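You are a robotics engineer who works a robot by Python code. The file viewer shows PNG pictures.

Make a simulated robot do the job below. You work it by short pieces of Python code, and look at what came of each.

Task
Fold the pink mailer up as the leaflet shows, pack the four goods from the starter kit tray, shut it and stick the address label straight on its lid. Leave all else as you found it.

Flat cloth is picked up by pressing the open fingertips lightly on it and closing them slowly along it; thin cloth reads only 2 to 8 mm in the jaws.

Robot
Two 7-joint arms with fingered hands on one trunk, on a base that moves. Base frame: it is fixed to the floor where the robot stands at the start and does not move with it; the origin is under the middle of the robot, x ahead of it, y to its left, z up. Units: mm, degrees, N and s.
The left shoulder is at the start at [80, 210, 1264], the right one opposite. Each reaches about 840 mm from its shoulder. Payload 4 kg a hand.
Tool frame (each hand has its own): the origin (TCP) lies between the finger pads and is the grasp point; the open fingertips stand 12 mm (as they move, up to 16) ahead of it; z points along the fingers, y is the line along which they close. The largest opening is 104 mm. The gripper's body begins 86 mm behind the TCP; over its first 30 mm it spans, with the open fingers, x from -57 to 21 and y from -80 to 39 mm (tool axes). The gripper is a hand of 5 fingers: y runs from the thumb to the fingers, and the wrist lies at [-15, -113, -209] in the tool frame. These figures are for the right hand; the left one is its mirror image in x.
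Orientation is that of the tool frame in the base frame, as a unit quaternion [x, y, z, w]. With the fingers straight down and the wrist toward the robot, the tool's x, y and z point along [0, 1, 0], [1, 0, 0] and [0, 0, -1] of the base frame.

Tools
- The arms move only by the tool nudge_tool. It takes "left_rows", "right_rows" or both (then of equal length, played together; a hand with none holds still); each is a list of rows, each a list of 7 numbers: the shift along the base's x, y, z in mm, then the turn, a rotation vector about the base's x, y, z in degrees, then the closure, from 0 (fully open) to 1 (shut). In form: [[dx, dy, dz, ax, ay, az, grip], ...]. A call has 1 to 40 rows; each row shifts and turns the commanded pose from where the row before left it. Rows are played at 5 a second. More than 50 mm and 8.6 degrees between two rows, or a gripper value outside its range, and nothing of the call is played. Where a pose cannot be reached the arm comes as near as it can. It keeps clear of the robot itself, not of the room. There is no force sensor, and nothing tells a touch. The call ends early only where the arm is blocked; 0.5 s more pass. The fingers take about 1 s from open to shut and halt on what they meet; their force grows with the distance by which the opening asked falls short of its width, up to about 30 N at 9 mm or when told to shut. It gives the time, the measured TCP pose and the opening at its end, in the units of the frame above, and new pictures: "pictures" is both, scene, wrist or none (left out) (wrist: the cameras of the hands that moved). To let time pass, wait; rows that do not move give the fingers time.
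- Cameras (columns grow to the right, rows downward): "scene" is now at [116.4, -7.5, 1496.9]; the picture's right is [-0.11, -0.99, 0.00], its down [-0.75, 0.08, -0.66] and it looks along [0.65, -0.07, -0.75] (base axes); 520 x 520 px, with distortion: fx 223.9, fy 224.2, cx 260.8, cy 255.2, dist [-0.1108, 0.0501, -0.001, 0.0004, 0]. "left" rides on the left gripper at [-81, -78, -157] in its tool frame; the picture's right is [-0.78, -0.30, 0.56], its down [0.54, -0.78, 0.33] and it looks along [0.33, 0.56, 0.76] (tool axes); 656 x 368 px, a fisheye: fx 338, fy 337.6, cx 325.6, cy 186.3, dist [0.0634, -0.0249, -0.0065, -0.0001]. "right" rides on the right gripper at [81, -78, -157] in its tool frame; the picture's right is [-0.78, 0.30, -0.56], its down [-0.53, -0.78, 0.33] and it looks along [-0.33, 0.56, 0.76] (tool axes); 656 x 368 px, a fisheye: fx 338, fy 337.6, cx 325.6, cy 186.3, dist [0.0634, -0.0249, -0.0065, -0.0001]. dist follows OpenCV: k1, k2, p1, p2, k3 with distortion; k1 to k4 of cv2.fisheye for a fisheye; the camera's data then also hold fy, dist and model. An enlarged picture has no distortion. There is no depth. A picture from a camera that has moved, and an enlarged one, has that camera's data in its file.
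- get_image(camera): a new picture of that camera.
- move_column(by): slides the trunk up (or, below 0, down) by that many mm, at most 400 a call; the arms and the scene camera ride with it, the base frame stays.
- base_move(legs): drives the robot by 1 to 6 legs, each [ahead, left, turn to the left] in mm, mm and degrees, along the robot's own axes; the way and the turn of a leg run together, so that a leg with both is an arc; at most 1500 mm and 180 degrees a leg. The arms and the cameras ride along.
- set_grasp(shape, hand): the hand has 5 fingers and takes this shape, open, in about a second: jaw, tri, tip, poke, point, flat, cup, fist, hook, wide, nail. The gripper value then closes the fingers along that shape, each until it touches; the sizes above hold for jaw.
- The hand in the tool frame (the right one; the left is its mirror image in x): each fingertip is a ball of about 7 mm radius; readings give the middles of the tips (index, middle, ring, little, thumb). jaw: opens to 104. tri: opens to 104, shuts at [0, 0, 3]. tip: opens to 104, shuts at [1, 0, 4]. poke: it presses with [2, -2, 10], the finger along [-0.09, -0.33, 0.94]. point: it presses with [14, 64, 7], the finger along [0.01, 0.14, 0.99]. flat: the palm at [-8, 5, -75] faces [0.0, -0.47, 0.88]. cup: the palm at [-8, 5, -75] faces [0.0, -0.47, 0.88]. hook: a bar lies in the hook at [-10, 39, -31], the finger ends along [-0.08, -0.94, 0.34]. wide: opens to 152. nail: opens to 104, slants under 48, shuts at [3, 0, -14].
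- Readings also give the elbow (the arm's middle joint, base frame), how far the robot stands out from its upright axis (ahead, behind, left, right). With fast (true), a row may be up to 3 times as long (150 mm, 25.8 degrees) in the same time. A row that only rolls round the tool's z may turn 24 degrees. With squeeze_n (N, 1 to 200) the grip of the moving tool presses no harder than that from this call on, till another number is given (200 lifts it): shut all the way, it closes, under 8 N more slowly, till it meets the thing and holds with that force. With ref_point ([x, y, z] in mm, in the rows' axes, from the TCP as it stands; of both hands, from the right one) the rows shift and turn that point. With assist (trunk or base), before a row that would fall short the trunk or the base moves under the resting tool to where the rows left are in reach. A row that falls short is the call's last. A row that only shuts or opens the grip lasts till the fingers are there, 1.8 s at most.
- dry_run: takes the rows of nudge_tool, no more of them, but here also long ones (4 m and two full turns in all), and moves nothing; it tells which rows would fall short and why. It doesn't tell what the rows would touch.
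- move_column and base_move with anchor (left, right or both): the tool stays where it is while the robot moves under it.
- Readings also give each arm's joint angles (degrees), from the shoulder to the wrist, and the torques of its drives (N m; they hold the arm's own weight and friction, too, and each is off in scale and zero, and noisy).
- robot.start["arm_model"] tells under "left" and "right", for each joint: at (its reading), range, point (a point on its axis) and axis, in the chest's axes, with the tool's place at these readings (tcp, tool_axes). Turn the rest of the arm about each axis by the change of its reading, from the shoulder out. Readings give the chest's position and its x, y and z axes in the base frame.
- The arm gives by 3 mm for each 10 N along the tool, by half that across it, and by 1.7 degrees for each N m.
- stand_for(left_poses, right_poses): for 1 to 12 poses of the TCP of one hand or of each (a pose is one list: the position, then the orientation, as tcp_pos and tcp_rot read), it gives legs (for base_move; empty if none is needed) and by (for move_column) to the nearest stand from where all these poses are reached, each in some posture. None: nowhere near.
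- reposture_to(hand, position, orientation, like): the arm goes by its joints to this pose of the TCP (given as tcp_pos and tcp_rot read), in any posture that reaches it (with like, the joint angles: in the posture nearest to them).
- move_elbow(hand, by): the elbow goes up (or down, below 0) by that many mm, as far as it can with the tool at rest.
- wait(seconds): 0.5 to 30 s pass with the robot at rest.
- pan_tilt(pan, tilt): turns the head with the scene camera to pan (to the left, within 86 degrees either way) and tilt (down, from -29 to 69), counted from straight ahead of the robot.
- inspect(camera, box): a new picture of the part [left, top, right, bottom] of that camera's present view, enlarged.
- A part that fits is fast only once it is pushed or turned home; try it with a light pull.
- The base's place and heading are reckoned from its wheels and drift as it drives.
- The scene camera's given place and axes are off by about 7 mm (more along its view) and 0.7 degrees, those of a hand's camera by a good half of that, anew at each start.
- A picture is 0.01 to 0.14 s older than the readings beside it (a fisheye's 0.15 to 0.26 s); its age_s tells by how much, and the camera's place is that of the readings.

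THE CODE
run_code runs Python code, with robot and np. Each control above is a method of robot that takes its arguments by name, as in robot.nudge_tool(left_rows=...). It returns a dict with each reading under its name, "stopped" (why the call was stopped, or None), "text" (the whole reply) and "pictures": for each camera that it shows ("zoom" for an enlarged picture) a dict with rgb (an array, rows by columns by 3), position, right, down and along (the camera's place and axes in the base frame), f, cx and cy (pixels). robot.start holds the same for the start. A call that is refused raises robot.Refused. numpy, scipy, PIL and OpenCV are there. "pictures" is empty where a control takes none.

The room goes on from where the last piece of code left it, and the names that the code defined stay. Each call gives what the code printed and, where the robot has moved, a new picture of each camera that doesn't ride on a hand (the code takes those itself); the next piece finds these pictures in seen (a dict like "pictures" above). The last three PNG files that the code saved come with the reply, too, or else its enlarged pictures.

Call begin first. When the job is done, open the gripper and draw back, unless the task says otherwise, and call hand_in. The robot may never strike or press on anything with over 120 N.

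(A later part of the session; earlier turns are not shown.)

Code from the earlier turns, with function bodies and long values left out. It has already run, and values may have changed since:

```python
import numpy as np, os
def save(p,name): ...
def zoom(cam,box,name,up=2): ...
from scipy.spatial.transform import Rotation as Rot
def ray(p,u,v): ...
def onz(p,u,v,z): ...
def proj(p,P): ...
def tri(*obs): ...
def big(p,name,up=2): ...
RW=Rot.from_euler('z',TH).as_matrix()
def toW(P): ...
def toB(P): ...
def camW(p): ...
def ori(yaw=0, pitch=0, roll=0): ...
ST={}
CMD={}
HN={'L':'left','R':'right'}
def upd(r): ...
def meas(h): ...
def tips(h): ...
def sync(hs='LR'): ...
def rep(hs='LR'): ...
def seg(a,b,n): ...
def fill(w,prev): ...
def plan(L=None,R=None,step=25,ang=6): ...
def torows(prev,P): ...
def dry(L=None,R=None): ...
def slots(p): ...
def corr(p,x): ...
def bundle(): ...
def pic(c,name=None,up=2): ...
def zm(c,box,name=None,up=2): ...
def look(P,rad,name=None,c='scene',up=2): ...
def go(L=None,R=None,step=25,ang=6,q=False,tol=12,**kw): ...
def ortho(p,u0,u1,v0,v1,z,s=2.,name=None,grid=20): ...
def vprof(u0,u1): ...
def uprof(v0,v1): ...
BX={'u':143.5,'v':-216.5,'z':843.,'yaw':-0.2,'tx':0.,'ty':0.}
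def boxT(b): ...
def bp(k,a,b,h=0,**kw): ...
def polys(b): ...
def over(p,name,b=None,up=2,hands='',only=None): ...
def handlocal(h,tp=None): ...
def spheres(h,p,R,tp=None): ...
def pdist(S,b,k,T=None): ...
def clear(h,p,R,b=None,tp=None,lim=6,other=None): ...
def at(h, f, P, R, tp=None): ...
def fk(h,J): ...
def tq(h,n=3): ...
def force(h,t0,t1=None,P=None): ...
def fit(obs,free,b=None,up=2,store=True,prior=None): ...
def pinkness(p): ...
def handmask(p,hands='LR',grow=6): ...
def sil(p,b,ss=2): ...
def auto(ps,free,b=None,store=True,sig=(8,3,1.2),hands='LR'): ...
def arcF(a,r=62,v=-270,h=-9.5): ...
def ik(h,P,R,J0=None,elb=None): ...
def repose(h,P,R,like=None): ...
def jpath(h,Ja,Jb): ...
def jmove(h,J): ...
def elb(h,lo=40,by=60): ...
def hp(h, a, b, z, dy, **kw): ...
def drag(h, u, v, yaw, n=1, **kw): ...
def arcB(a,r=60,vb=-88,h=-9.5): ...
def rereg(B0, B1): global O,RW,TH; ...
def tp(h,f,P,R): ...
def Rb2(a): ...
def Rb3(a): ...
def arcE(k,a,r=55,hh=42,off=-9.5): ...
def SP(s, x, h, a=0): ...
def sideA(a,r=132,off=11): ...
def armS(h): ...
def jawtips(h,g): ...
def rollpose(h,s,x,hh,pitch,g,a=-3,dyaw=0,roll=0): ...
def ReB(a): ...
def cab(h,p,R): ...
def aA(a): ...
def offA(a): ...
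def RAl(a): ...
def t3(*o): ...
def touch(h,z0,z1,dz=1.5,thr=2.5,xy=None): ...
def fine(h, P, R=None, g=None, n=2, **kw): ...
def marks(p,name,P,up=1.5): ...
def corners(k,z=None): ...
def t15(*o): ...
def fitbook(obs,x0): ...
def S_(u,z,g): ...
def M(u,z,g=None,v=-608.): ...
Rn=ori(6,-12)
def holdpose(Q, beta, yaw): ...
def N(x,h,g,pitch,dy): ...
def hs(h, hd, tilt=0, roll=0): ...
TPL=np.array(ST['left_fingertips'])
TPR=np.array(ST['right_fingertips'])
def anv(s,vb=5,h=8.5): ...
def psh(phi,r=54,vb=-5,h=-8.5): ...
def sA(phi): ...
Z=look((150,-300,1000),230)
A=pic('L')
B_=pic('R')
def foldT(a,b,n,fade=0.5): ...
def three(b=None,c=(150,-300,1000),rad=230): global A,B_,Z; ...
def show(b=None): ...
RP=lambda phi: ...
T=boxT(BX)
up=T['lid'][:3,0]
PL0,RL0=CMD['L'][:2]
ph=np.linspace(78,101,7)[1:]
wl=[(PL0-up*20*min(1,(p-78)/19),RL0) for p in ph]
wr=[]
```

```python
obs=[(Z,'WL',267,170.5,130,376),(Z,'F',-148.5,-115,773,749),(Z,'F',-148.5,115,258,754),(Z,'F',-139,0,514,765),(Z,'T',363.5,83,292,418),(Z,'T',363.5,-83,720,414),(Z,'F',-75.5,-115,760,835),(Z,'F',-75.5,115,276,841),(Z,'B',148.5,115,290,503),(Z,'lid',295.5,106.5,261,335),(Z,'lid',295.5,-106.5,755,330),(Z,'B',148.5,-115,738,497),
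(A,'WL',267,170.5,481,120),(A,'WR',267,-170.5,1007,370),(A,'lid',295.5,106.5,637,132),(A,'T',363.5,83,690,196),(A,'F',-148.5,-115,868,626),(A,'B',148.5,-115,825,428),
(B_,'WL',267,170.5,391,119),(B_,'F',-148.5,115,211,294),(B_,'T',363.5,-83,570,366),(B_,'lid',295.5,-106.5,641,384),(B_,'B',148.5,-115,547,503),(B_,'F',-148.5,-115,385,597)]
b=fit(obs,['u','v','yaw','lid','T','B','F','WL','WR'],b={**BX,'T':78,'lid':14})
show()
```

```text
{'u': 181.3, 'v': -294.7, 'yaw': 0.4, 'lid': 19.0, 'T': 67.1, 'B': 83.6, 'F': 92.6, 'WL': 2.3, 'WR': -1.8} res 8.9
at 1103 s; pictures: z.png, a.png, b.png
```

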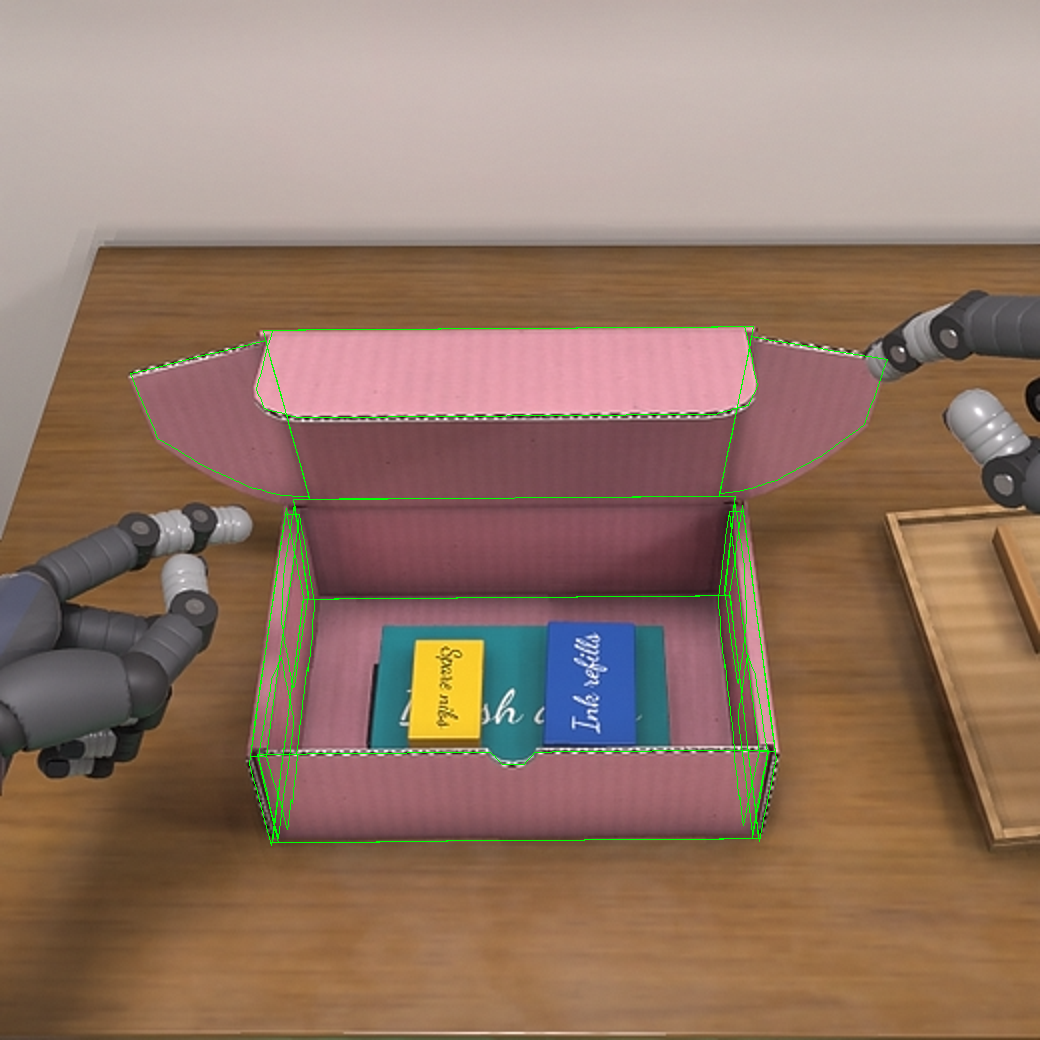

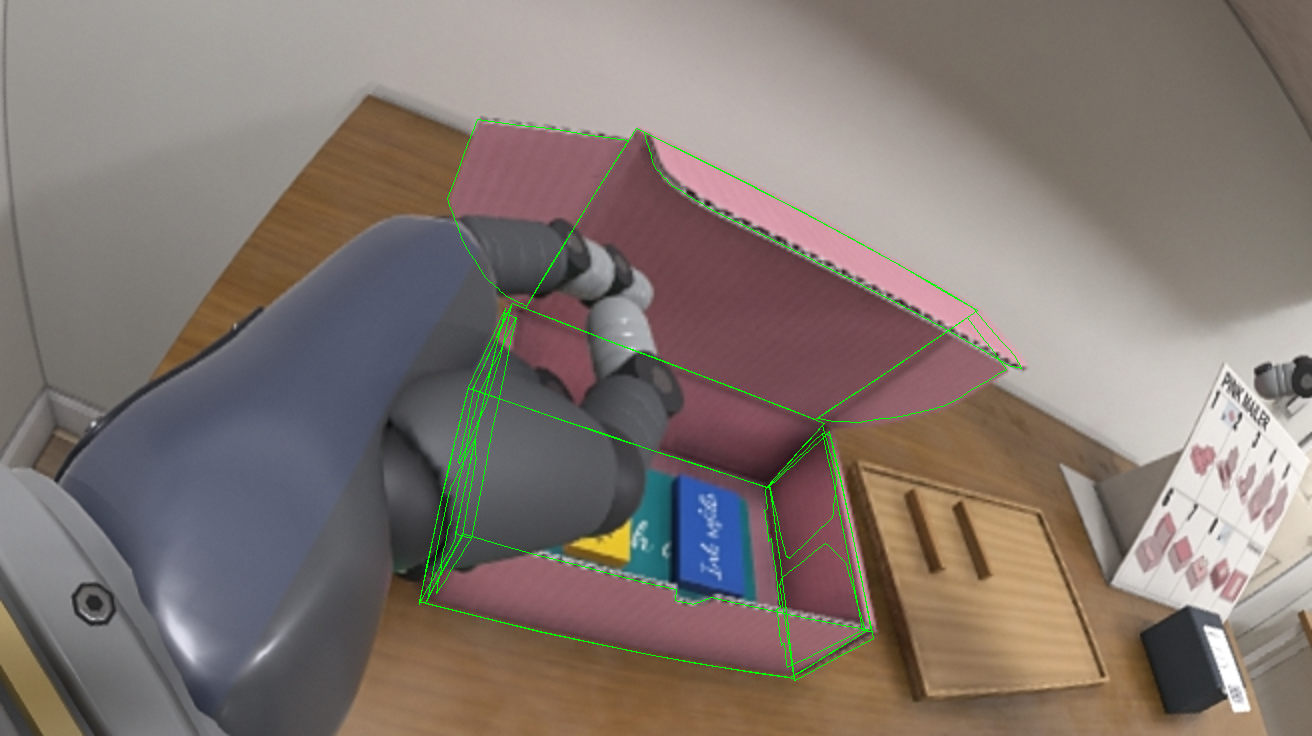

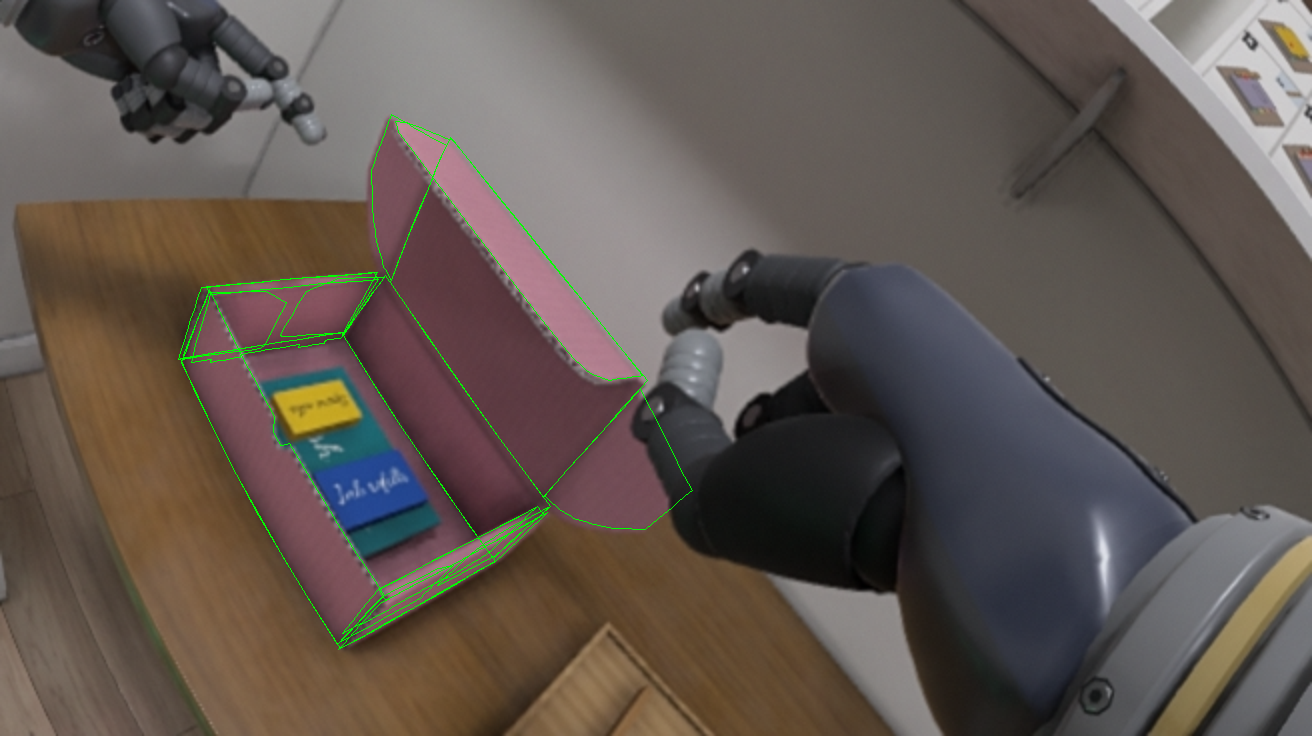

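```python
BX.update(u=183,F=90,B=85.5,lid=17,WL=0,WR=0,yaw=0.5)
go(L=((20,-110,1060),hs('L',70,35,0)),R=[((20,-490,1080),hs('R',55,45,-20)),((20,-490,1060),hs('R',70,35,0))])
upd(robot.set_grasp(shape='jaw',hand='left')); upd(robot.set_grasp(shape='jaw',hand='right')); CMD['L'][2]=0;CMD['R'][2]=0
r=upd(robot.base_move(legs=[[50,8,0]])); sync(); rep(); print(toW(ST['chest position']))
SG={'L':1,'R':-1}
def lidR(b=None):
    M=boxT({**BX,**(b or {})})['lid'][:3,:3]; return np.c_[-M[:,2],M[:,1],M[:,0]]
def wpose(h,psi,ph,d=46,a=248,tilt=35,b=None):
    R=lidR(b)@hs(h,90-ph,tilt); return bp('W'+h,a,SG[h]*(106.5+d),0,**{**(b or {}),'W'+h:psi})-3.5*R[:,2],R
def wpush(h,psi,ph,g,d=43,a=253,tilt=35,hh=-8,b=None):
    R=lidR(b)@hs(h,90-ph,tilt); return at(h,0,bp('W'+h,a,SG[h]*(106.5+d),hh,**{**(b or {}),'W'+h:psi}),R,jawtips(h,g)),R
for psi,ph,g in [(0,5,1),(20,35,1),(50,55,1),(75,55,1),(80,55,.6),(100,55,.6),(118,55,.6)]:
    W={h:(wpose(h,psi,ph) if g==1 else wpush(h,psi,ph,g)) for h in 'LR'}; gg=min(g,0.97)
    print(psi,ph,W['R'][0].round(),clear('R',*W['R'],b={'WR':psi,'WL':psi},tp=jawtips('R',gg),lim=8,other=spheres('L',*W['L'],jawtips('L',gg))),ik('R',*W['R'],J0=np.array([60,50,-90,90,30,-40,100.]))[0].round())
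```

```text
L tcp [  20.4 -108.2 1060.1] err [0.4 1.8 0.1] [-0.2 -0.  -0. ] w 0.0 idx [  81.7  -93.9 1071.9] th [  45.1  -85.8 1089.6] J [107, 78, -111, 131, 64, -20, 70] elb [-402.  181. 1200.]
R tcp [  21.3 -489.7 1060.8] err [1.3 0.3 0.8] [-0.1  0.1  0.1] w 95.7 idx [  83.2 -504.4 1072.7] th [  44.9 -510.8 1090.4] J [106, 68, -108, 132, 58, -30, 71] elb [-400. -778. 1148.]
L tcp [  69.7 -101.9 1061. ] err [0. 0. 0.] [0. 0. 0.] w 94.4 idx [ 126.4  -87.4 1064.8] th [  14.7 -122.5 1060. ] J [107, 78, -111, 131, 64, -20, 70] elb [-353.  187. 1198.]
R tcp [  71.3 -482.6 1062.2] err [0. 0. 0.] [0. 0. 0.] w 97.7 idx [ 127.8 -497.4 1065.8] th [  15.9 -460.4 1061.6] J [106, 68, -108, 132, 59, -30, 70] elb [-350. -777. 1148.]
[-333.1 -301.1 1254.9]
0 5 [ 243. -450. 1015.] WR:rng8:-0 [ 66.  53. -87.  88.  97. -27.  12.]
20 35 [ 227. -446. 1011.] WR:rng8:-3 [  69.   56. -110.  107.  -20.  -34.  143.]
50 55 [ 207. -432. 1007.] WR:rng8:-0 [  57.   50. -114.  111.  -30.  -70.  157.]
75 55 [ 198. -415. 1005.] WR:idx8:-1 [  54.   49. -114.  111.  -32.  -74.  157.]
80 55 [ 183. -397. 1002.] WR:idx8:-0 [  51.   47. -115.  112.  -34.  -78.  157.]
100 55 [ 180. -382. 1001.] WR:idx8:-0 [  47.   46. -114.  111.  -34.  -80.  157.]
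118 55 [ 182. -369. 1001.] WR:idx8:0 [  43.   45. -112.  110.  -34.  -82.  157.]
at 1111 s; pictures: scene
```

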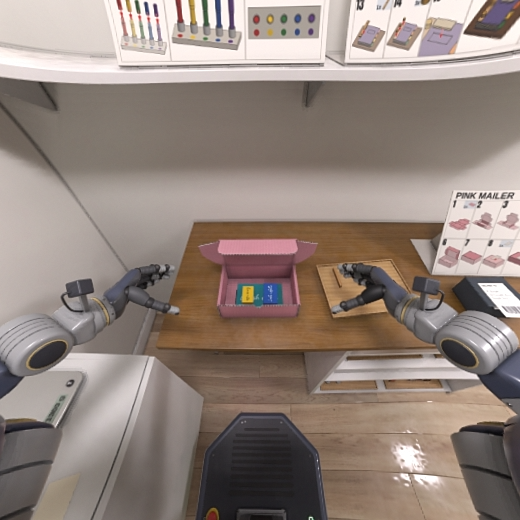

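```python
TI=40
W0={h:wpose(h,0,5,tilt=TI) for h in 'LR'}
pre={h:(W0[h][0]-W0[h][1][:,2]*70,W0[h][1],0.6) for h in 'LR'}
mid={h:(pre[h][0]+[-110,0,10],W0[h][1],0.6) for h in 'LR'}
go(L=[mid['L'],pre['L']],R=[mid['R'],pre['R']])
for h in 'LR':
    z=toW(ST[HN[h]+'_elbow'])[2]
    if z>1060: upd(robot.move_elbow(hand=HN[h],by=float(1040-z)))
rep()
three(c=(220,-295,980),rad=260)
```

```text
L tcp [ 224.8  -85.2 1055.8] err [-1.1  0.5 -2.2] [-0.   0.  -0.2] w 42.1 idx [ 252.   -89.9 1064.4] th [ 197.4  -90.7 1046.6] J [69, 96, -119, 95, 36, 15, 107] elb [-164.  191. 1294.]
R tcp [ 228.8 -500.8 1055.5] err [-0.7  2.  -2.5] [-0.  -0.   0.1] w 41.2 idx [ 255.6 -495.6 1063.7] th [ 202.7 -496.1 1047. ] J [74, 70, -94, 94, 108, -25, 12] elb [-197. -790. 1152.]
L tcp [ 223.9  -85.1 1055.7] err [-2.   0.6 -2.3] [-0.2 -0.  -0.2] w 42.2 idx [ 251.1  -89.8 1064.3] th [ 196.5  -90.6 1046.5] J [75, 82, -105, 95, -38, 15, 169] elb [-193.  198. 1219.]
R tcp [ 228.6 -500.4 1055.3] err [-0.9  2.5 -2.7] [-0.1  0.   0. ] w 41.2 idx [ 255.4 -495.2 1063.5] th [ 202.5 -495.6 1046.8] J [68, 44, -66, 94, 81, -50, 16] elb [-197. -707. 1033.]
at 1120 s; pictures: scene, z.png, a.png, b.png
```

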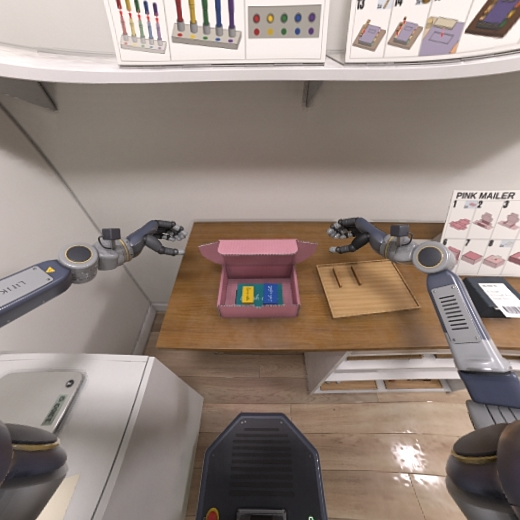

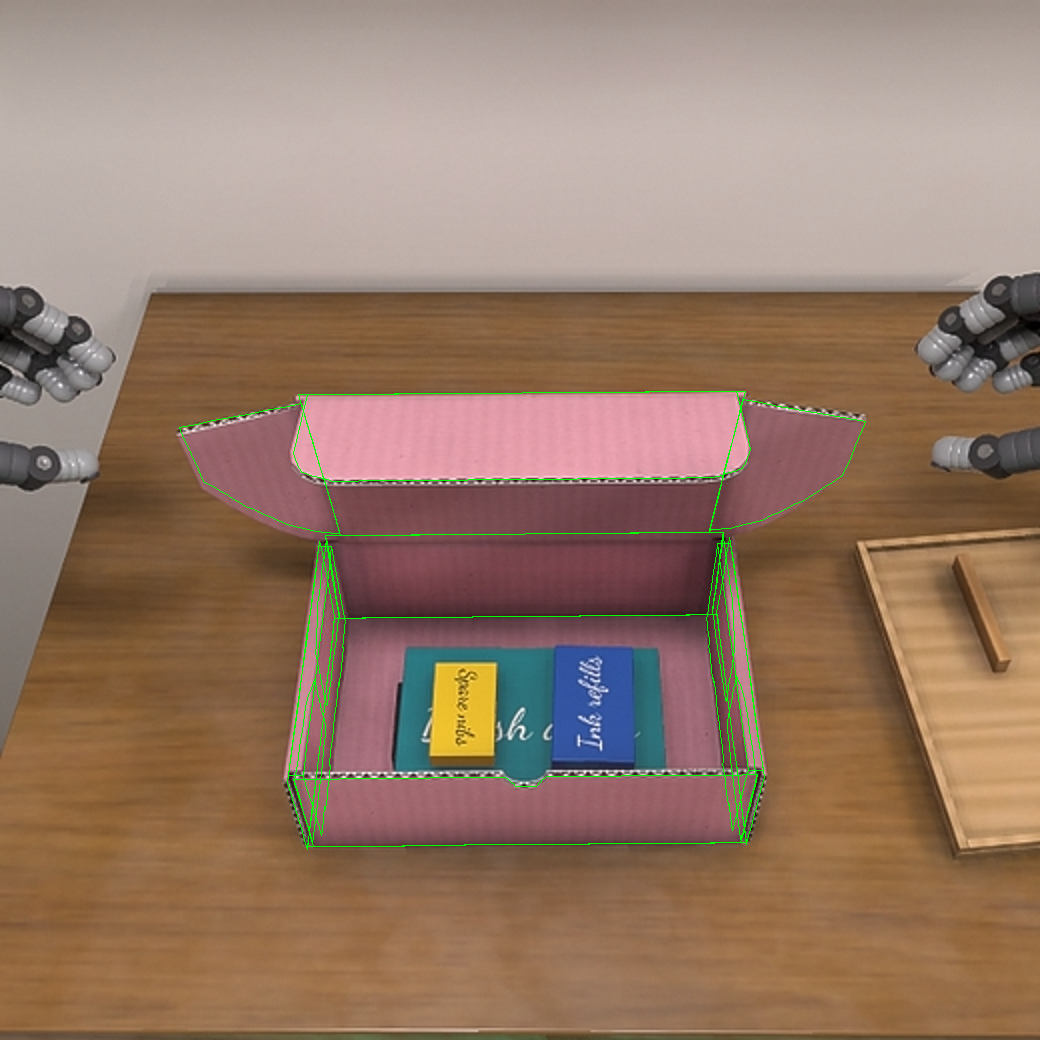

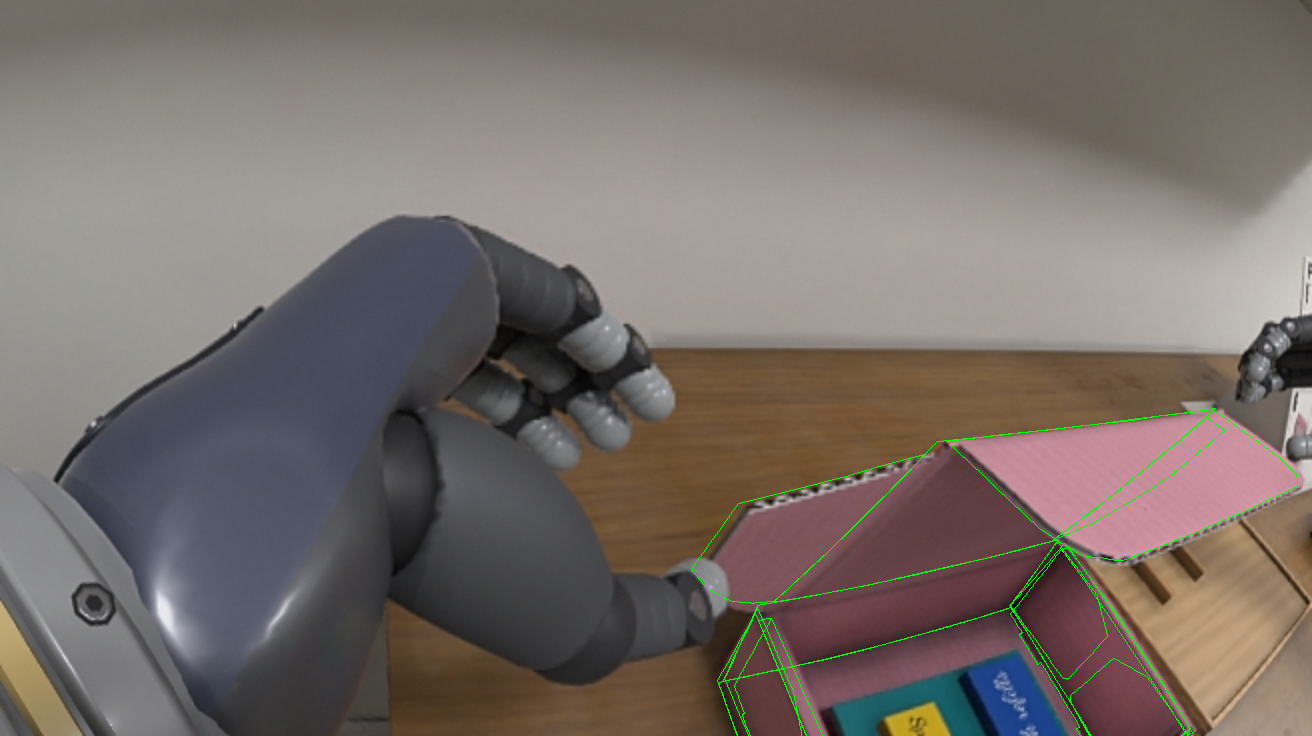

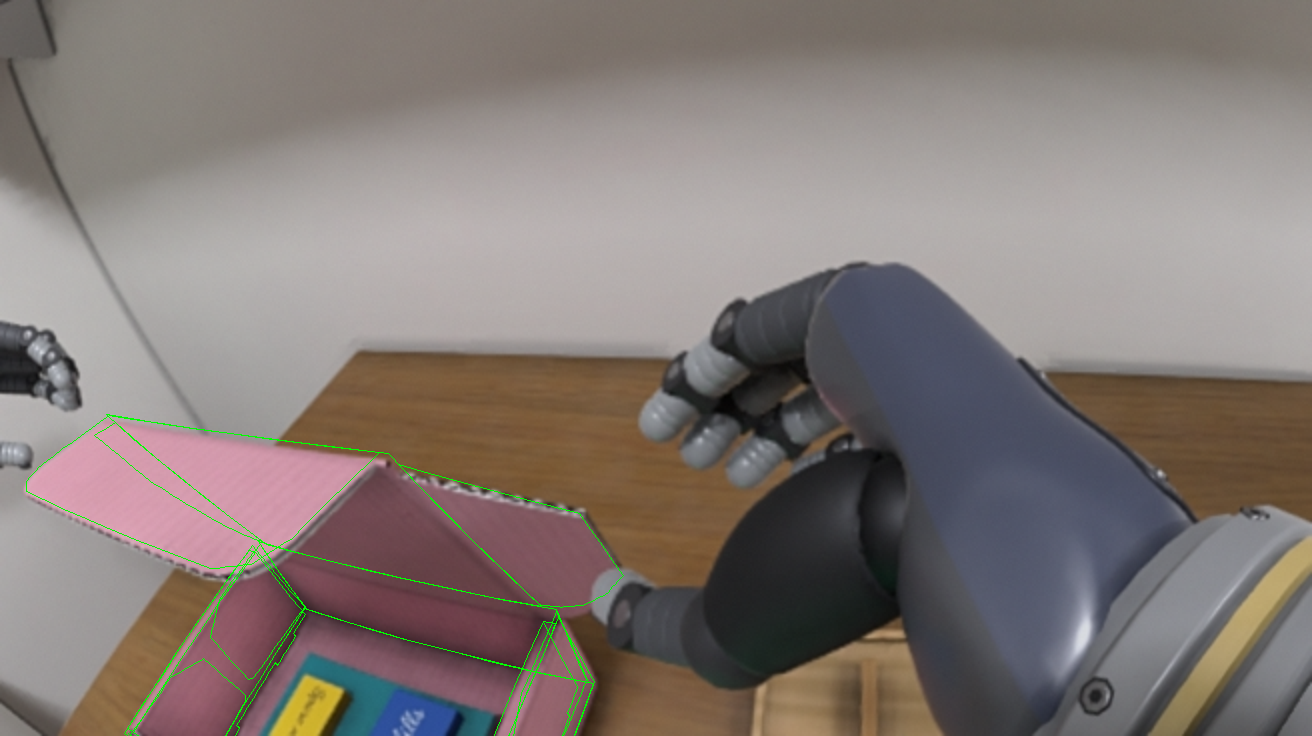

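```python
Pf=np.array([70,-30,1090.]); Rf=W0['L'][1]
go(L=(Pf,Rf))
J,e=ik('L',Pf,Rf,J0=np.array([68,44,-66,94,81,-50,16.])); print(J.round(),e)
repose('L',Pf,Rf,like=J)
go(L=[(pre['L'][0]+[-70,20,10],Rf),pre['L']])
def wpath(h):
    W=[wpose(h,0,5,tilt=TI)+(1,)]
    for psi in (5,12,20,30,40,50,60,72): W.append(wpose(h,psi,min(55,15+psi),tilt=TI)+(1,))
    for psi in (80,100,118): W.append(wpush(h,psi,55,0.6,tilt=TI)+(0.6,))
    return W
dry(L=wpath('L'),R=wpath('R'))
```

```text
L tcp [  69.2  -29.7 1090.5] err [-0.8  0.3  0.5] [ 0. -0.  0.] w 42.2 idx [  96.4  -34.3 1099.1] th [  41.8  -35.3 1081.3] J [107, 98, -112, 116, -2, 26, 133] elb [-357.  186. 1303.]
[ 92.  25. -47. 115.  83. -88.  10.] 0.007162487488447707
ik [ 92.  25. -47. 115.  83. -88.  10.] 0 None
L tcp [  69.7  -29.1 1089.2] err [-0.3  0.9 -0.8] [-0.1 -0.1  0.1] w 42.2 idx [  97.   -33.6 1097.9] th [  42.4  -34.7 1080. ] J [105, 101, -115, 116, 7, 26, 126] elb [-349.  188. 1319.]
L tcp [ 224.8  -86.6 1057.8] err [-1.1 -0.8 -0.2] [-0.1 -0.1  0.1] w 42.2 idx [ 252.   -91.1 1066.5] th [ 197.5  -92.2 1048.6] J [72, 92, -114, 95, 11, 12, 128] elb [-175.  198. 1271.]
DRY: every row is in reach
at 1125 s; pictures: scene
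```

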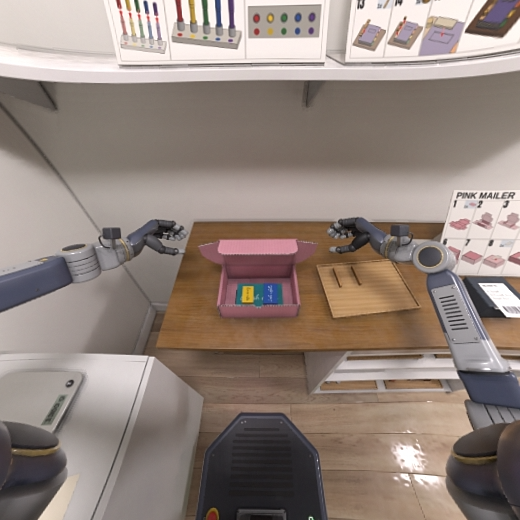

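```python
go(L=[(pre['L'][0]+[-70,20,10],Rf),(Pf+[-20,20,30],Rf)])
Rn=hs('L',80,60,-10); Pn=np.array([70,-20,1080.])
J,e=ik('L',Pn,Rn,J0=np.array([80,45,-60,110,70,-70,10.])); print(J.round(),e)
repose('L',Pn,Rn,like=J)
```

```text
NOTE ["left hand out of reach, approached as far as the arm can: row 8 (row 8: the arm would meet the robot's body; short by 20.0 mm and 0.0 degrees)"]
STOPPED None
L tcp [  83.8  -26.6 1104. ] err [ 33.8 -16.6 -16. ] [-0.1  0.   0.1] w 42.2 idx [ 111.1  -31.2 1112.6] th [  56.5  -32.3 1094.9] J [103, 104, -113, 114, 10, 26, 127] elb [-335.  189. 1330.]
Traceback (most recent call last):
  File "code154", line 1, in <module>
    go(L=[(pre['L'][0]+[-70,20,10],Rf),(Pf+[-20,20,30],Rf)])
    ~~^^^^^^^^^^^^^^^^^^^^^^^^^^^^^^^^^^^^^^^^^^^^^^^^^^^^^^
  File "code17", line 14, in go
    print('STOPPED',r['stopped']); rep(''.join(P)); sync(''.join(P)); raise RuntimeError('stopped/short')
                                                                      ^^^^^^^^^^^^^^^^^^^^^^^^^^^^^^^^^^^
RuntimeError: stopped/short
at 1127 s; pictures: scene
```

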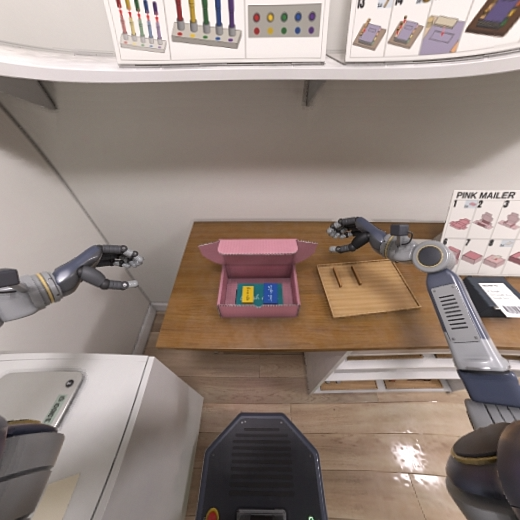

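```python
Rn=hs('L',80,60,-10); Pn=np.array([100,-20,1060.])
J,e=ik('L',Pn,Rn,J0=np.array([80,45,-60,110,70,-70,10.])); print(J.round(),e)
r=upd(robot.reposture_to(hand='left',position=[float(x) for x in toB(Pn)],orientation=[float(x) for x in Rot.from_matrix(RW@Rn).as_quat()],like=[float(x) for x in J])); sync('L'); rep('L'); print(r['text'][:400])
```

```text
[ 90.  48. -66. 114.  74. -77.  18.] 0.0027648335964828566
L tcp [  99.4  -18.5 1060.1] err [0. 0. 0.] [0. 0. 0.] w 42.2 idx [ 127.4  -25.6 1062.3] th [  70.8  -20.8 1053.8] J [89, 46, -63, 115, 73, -80, 17] elb [-266.  118. 1040.]
t: 1130.0
left_tcp_pos: [823.0, 588.7, 1060.1]
left_tcp_rot: [0.754, 0.604, -0.172, 0.194]
left_width: 42.2
left_shape: jaw
left_fingertips: [[-6.6, 27.9, 4.0], [11.4, 28.0, 4.2], [27.3, 28.6, 0.2], [42.7, 30.7, -11.7], [0.5, -29.1, 4.1]]
left_joint angles: [89.2, 45.5, -63.1, 114.9, 73.1, -79.9, 17.4]
left_joint torques: [-1.21, 9.59, 5.07, 0.47, 0.38, 1.33, -0.09]
left_elbow: [495.7, 801.9, 1039
at 1130 s; pictures: scene
```

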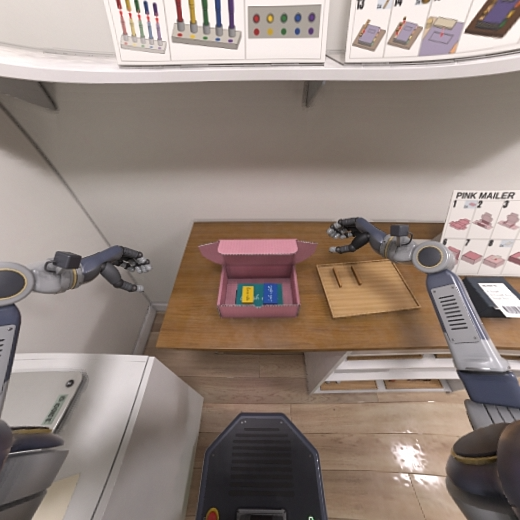

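```python
obs=[(Z,'WL',267,170.5,178,434),(Z,'WR',267,-170.5,865,419),(Z,'lid',295.5,106.5,297,398),(Z,'lid',295.5,-106.5,745,394),(Z,'B',148.5,115,320,539),(Z,'B',148.5,-115,724,534),(Z,'F',-148.5,115,291,776),(Z,'F',-148.5,-115,758,771),(Z,'F',-75.5,115,308,848),(Z,'F',-75.5,-115,747,843),(Z,'T',363.5,83,327,483),
(A,'WL',267,170.5,744,511),(A,'lid',295.5,106.5,941,445),(A,'lid',295.5,-106.5,1216,412),(A,'T',363.5,83,1140,558),
(B_,'WR',267,-170.5,585,513),(B_,'lid',295.5,-106.5,387,463),(B_,'lid',295.5,106.5,107,419),(B_,'T',363.5,-83,210,577)]
b=fit(obs,['u','v','yaw','lid','T','B'])
W0={h:wpose(h,0,3,tilt=TI) for h in 'LR'}
go(L=(W0['L'][0]-W0['L'][1][:,2]*70,W0['L'][1]))
OFF={}
for h in 'LR': OFF[h]=fine(h,W0[h][0]-W0[h][1][:,2]*35,W0[h][1],0.65,step=12)
print(OFF)
go(L=(W0['L'][0]+OFF['L'],None),R=(W0['R'][0]+OFF['R'],None),step=8)
three(c=(220,-295,980),rad=260)
```

```text
{'u': 183.1, 'v': -295.3, 'yaw': 0.8, 'lid': 16.5, 'T': 64.8, 'B': 86.4} res 4.7
L tcp [ 226.3  -83.7 1057.4] err [ 1.7  2.3 -0.8] [ 0.1 -0.1  0.2] w 42.2 idx [ 253.4  -89.  1066.1] th [ 198.9  -88.5 1048. ] J [67, 40, -58, 94, 79, -57, 12] elb [-196.   87. 1021.]
{'L': array([0., 0., 0.]), 'R': array([ 1.1, -0.8,  3.5])}
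L tcp [ 238.8 -138.7 1015.6] err [0.6 0.6 0.6] [ 0.3 -0.1  0.2] w 35.9 idx [ 262.8 -143.7 1023. ] th [ 213.8 -142.8 1008. ] J [62, 35, -63, 92, 71, -49, 13] elb [-192.   64. 1004.]
R tcp [ 241.9 -450.1 1016.3] err [-1.7  0.4 -2.2] [ 0.1 -0.   0.2] w 38.1 idx [ 266.2 -443.6 1024.5] th [ 217.  -447.5 1008.3] J [61, 40, -68, 90, 77, -45, 13] elb [-182. -682. 1020.]
at 1139 s; pictures: scene, z.png, a.png, b.png
```

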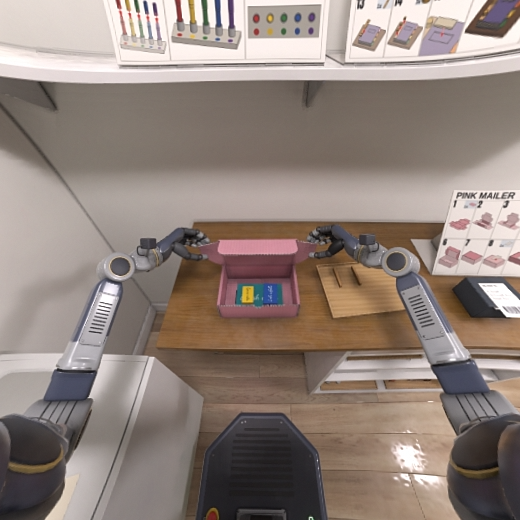

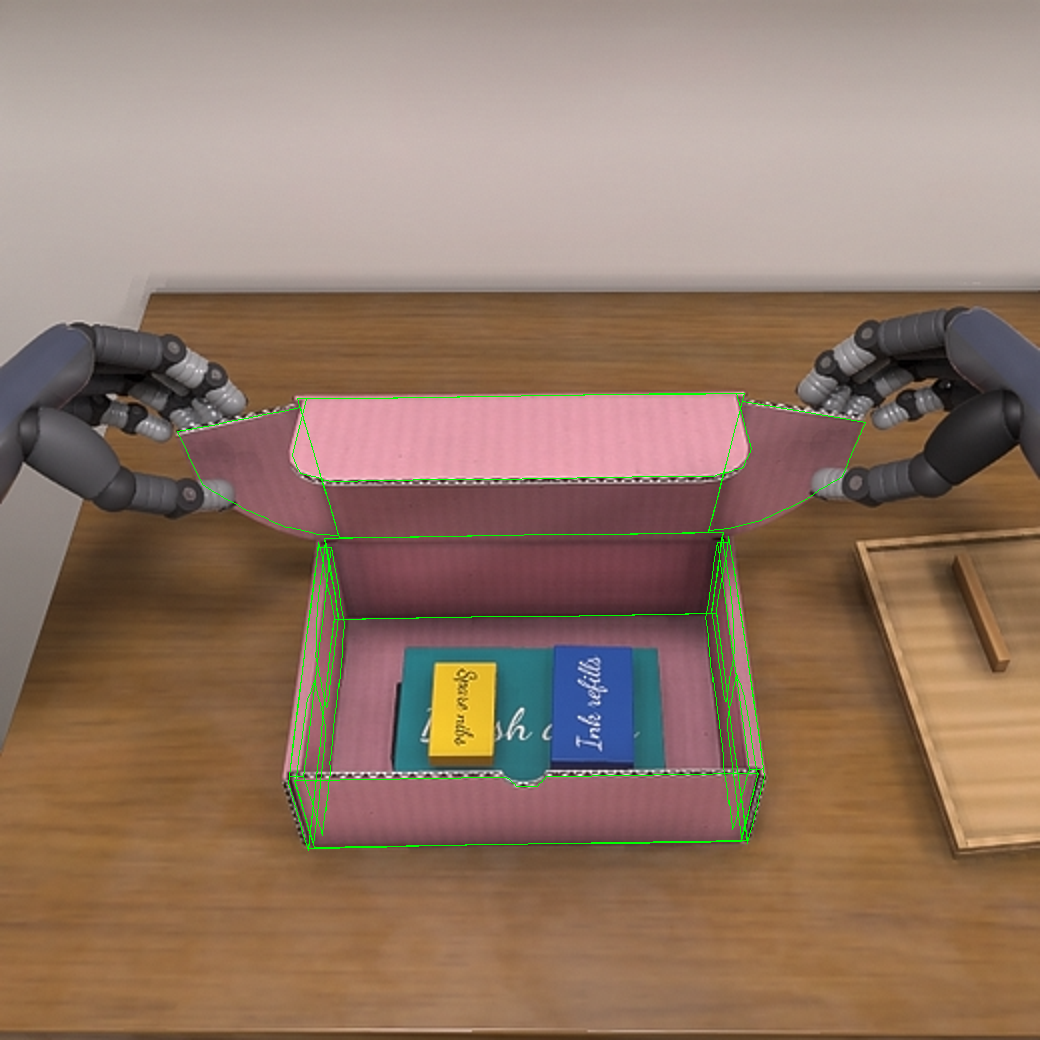

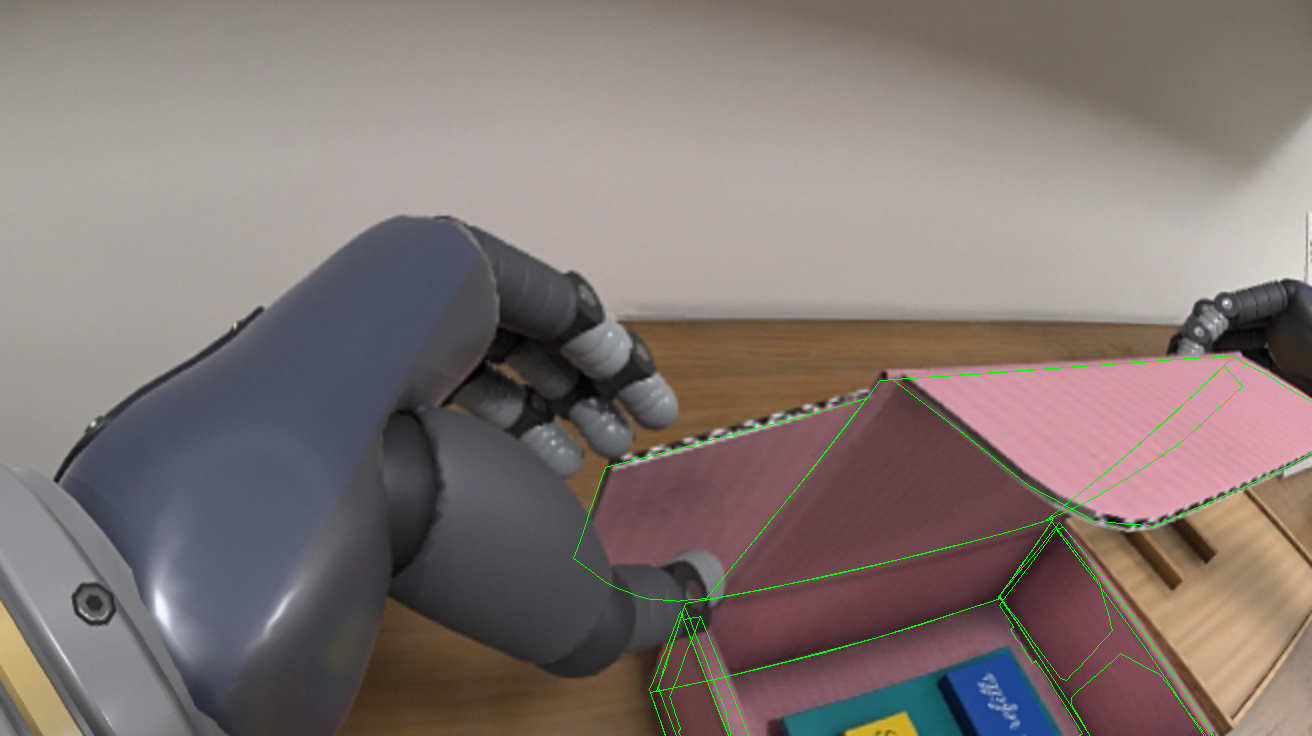

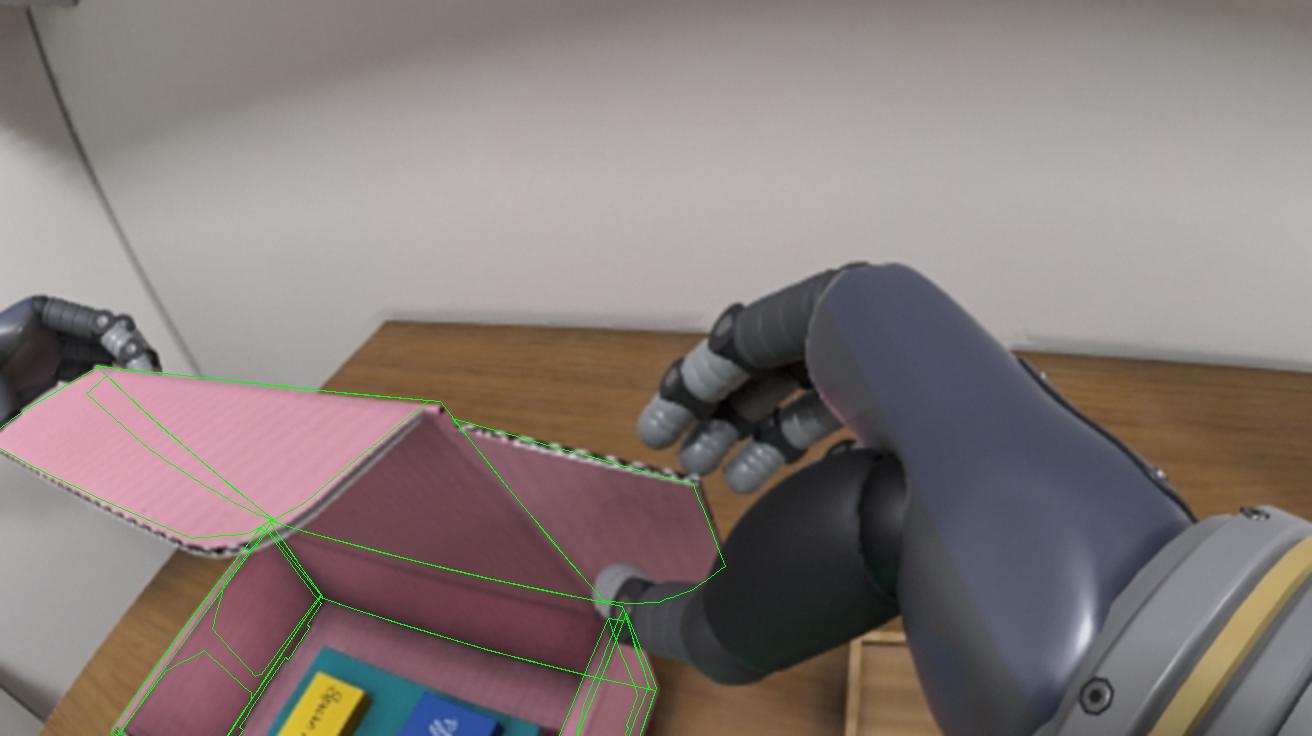

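```python
go(L=(None,None,0.85),R=(None,None,0.85),q=True)
go(L=(None,None,1.0),R=(None,None,1.0),squeeze_n=18); upd(robot.wait(seconds=0.6)); rep()
seq=[(0,10),(4,18),(10,26),(18,34),(27,42),(36,50)]
W={h:[(lambda w:(w[0]+OFF[h]+[0,-SG[h]*min(1.5,0.3*psi),0],w[1],1.0))(wpose(h,psi,ph,tilt=TI)) for psi,ph in seq] for h in 'LR'}
go(L=W['L'],R=W['R'],step=5,ang=3)
three({'WL':36,'WR':36},c=(220,-295,980),rad=230)
```

```text
L tcp [ 238.8 -138.3 1015.8] err [0.6 0.9 0.8] [ 0.3 -0.2  0.2] w 0.0 idx [ 243.  -146.3 1019.1] th [ 230.8 -140.6 1012.1] J [62, 35, -63, 92, 71, -49, 13] elb [-192.   64. 1004.]
R tcp [ 242.  -450.  1016.4] err [-1.7  0.4 -2.1] [ 0.1 -0.   0.2] w 0.0 idx [ 247.8 -443.  1019.5] th [ 236.2 -447.8 1013.2] J [61, 40, -68, 90, 77, -45, 13] elb [-179. -685. 1023.]
L tcp [ 238.9 -138.4 1015.7] err [0.8 0.9 0.7] [ 0.4 -0.2  0.4] w 0.0 idx [ 243.5 -142.7 1016.6] th [ 231.5 -142.1 1012.7] J [62, 35, -63, 92, 72, -49, 13] elb [-192.   64. 1004.]
R tcp [ 242.1 -450.5 1016.3] err [-1.5 -0.1 -2.2] [ 0.1 -0.   0.2] w 0.0 idx [ 247.3 -442.7 1020.5] th [ 235.5 -448.3 1013.5] J [61, 40, -68, 90, 77, -45, 13] elb [-179. -685. 1023.]
L tcp [ 210.4 -152.4 1010.8] err [ 0.3 -1.4  2.2] [ 0.5 -0.3 -0.3] w 0.0 idx [ 217.4 -154.  1014.3] th [ 207.1 -159.4 1007. ] J [58, -5, -65, 114, -19, -40, 78] elb [-286. -111.  955.]
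R tcp [ 213.1 -440.9 1012.1] err [-2.3 -1.3  0.1] [-0.5 -0.2  0.2] w 0.0 idx [ 220.3 -441.8 1013.6] th [ 210.8 -434.2 1008. ] J [57, -2, -67, 113, -19, -42, 81] elb [-278. -509.  953.]
at 1147 s; pictures: scene, z.png, a.png, b.png
```

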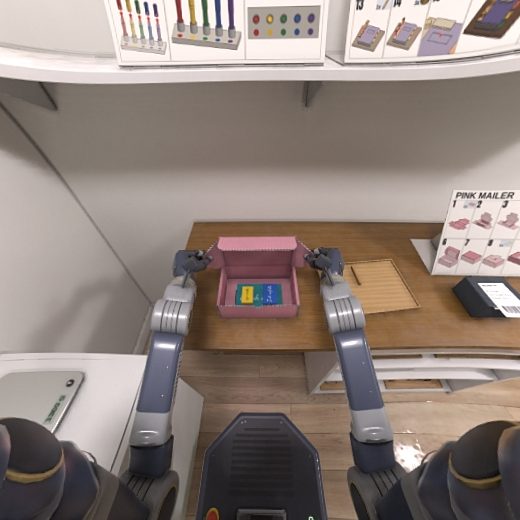

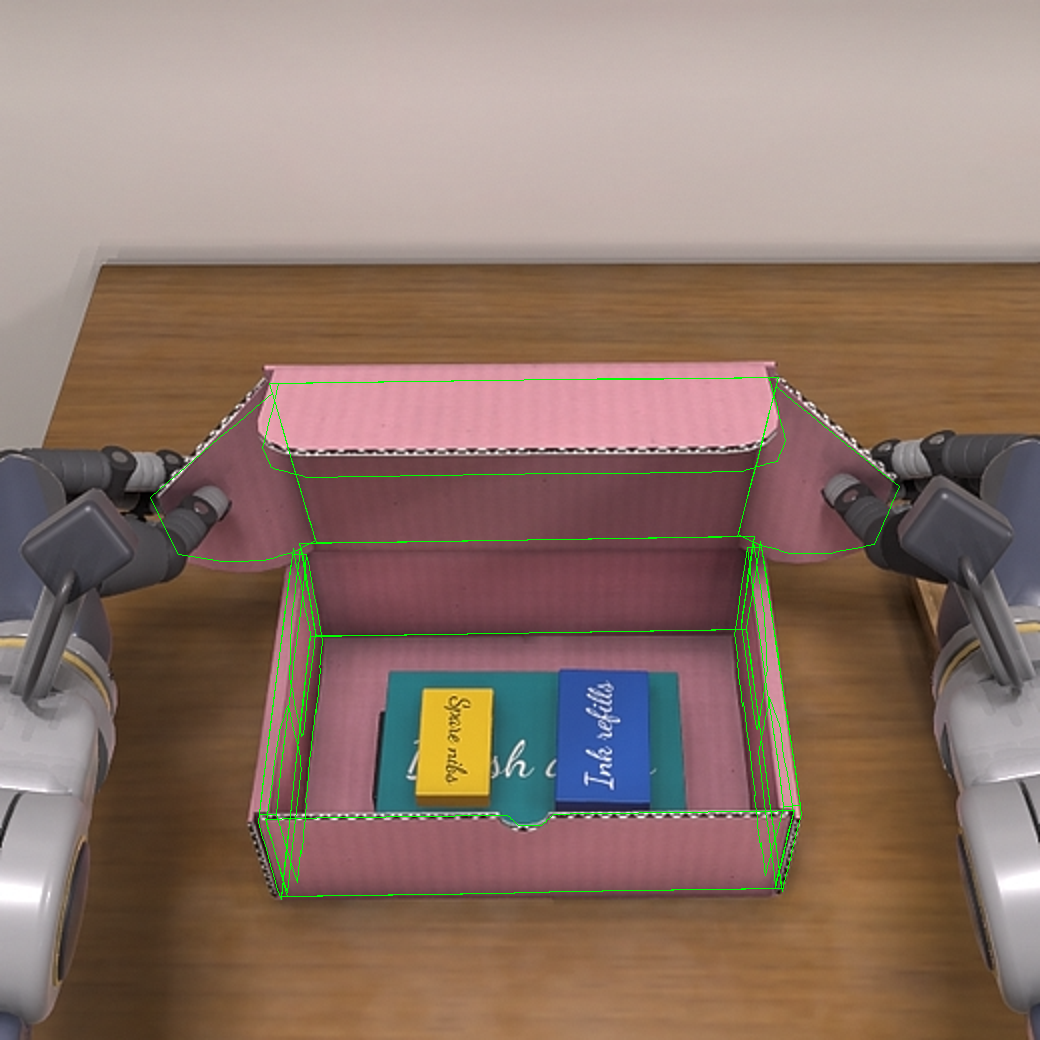

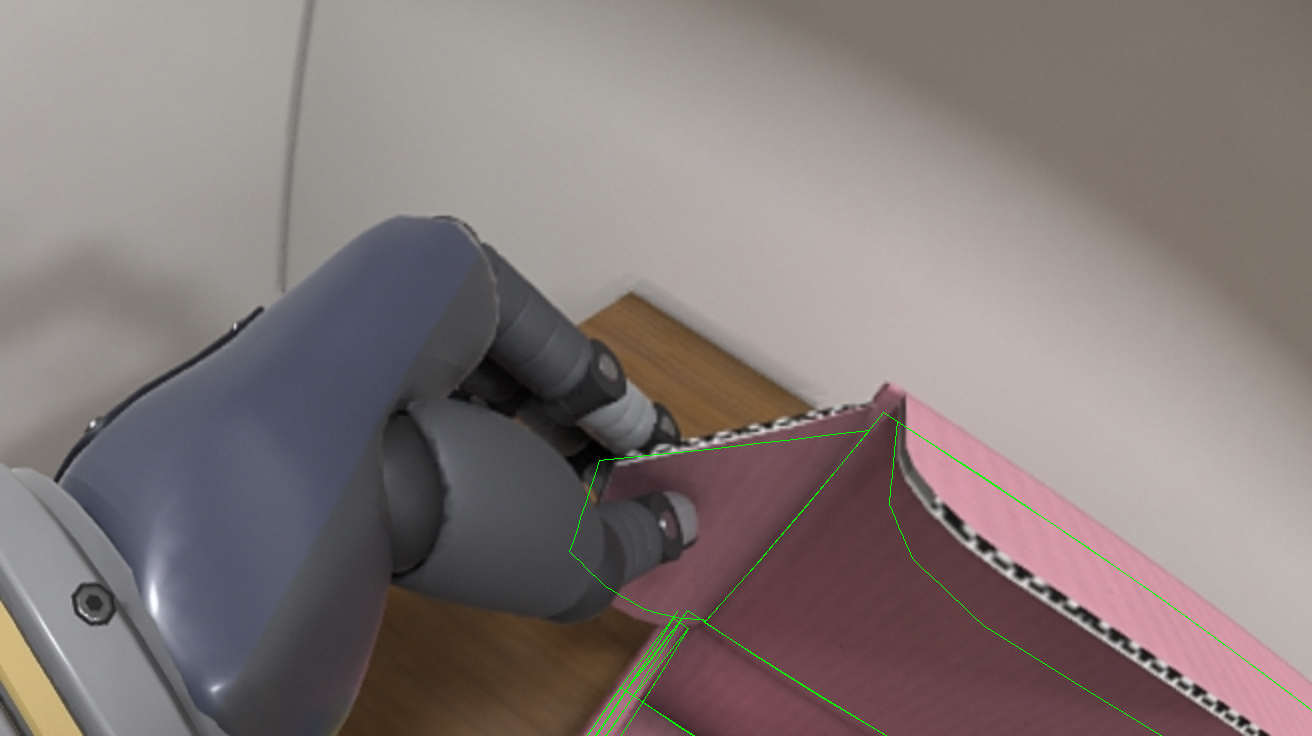

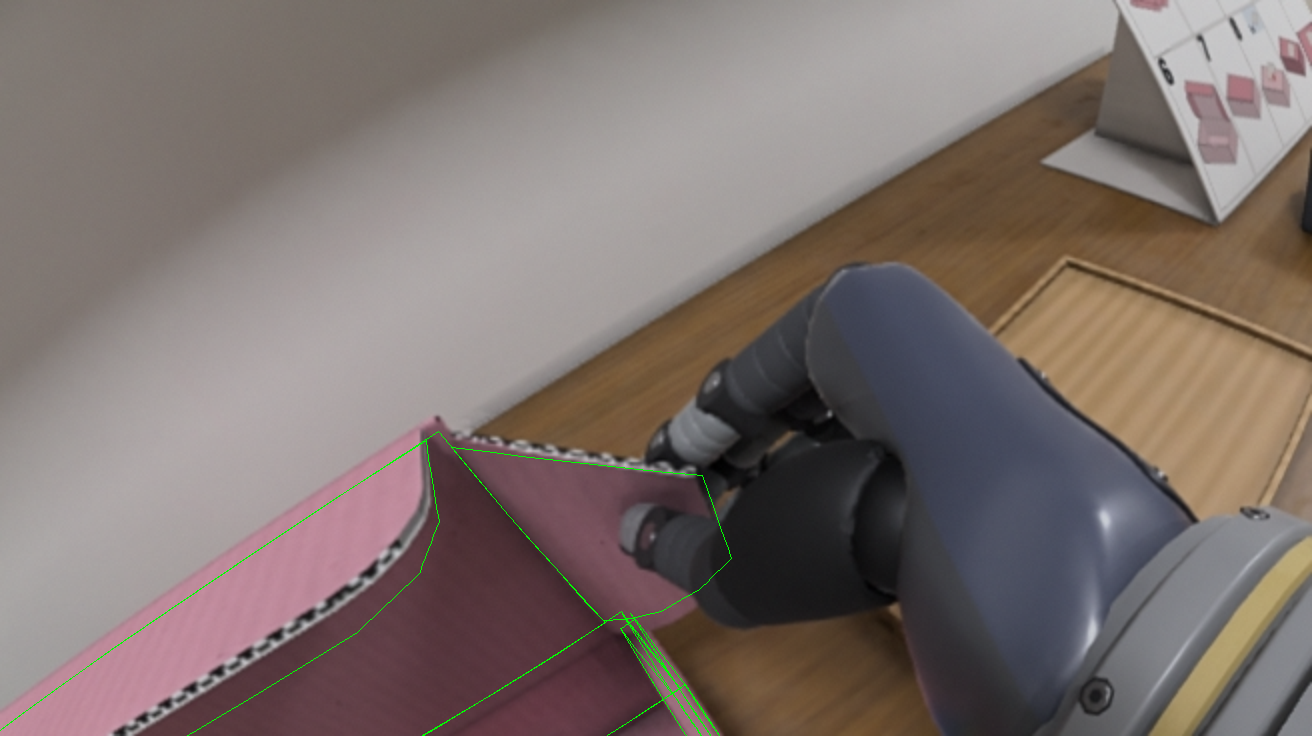

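```python
seq=[(44,53),(52,55),(60,55),(67,55),(74,55)]
W={h:[(lambda w:(w[0]+OFF[h]+[0,-SG[h]*1.5,0],w[1],1.0))(wpose(h,psi,ph,tilt=TI)) for psi,ph in seq] for h in 'LR'}
if dry(L=W['L']+[wpush('L',118,55,.6,tilt=TI)],R=W['R']+[wpush('R',118,55,.6,tilt=TI)]):
    go(L=W['L'],R=W['R'],step=5,ang=3)
    three({'WL':76,'WR':76,'lid':14},c=(220,-295,980),rad=200)
```

```text
DRY: every row is in reach
L tcp [ 193.8 -173.3 1004.4] err [ 0.2  2.6 -0.3] [-0.1 -0.1  0.8] w 0.0 idx [ 203.9 -172.  1010.7] th [ 192.  -181.8 1001.9] J [60, -15, -71, 114, -39, -39, 89] elb [-315. -155.  970.]
R tcp [ 194.6 -418.9 1006.5] err [-3.5 -3.8 -1.7] [ 0.1  0.3 -0.5] w 0.0 idx [ 205.8 -420.7 1011.4] th [ 192.8 -412.4 1004.1] J [58, -11, -72, 114, -37, -42, 91] elb [-303. -466.  963.]
at 1151 s; pictures: scene, z.png, a.png, b.png
```

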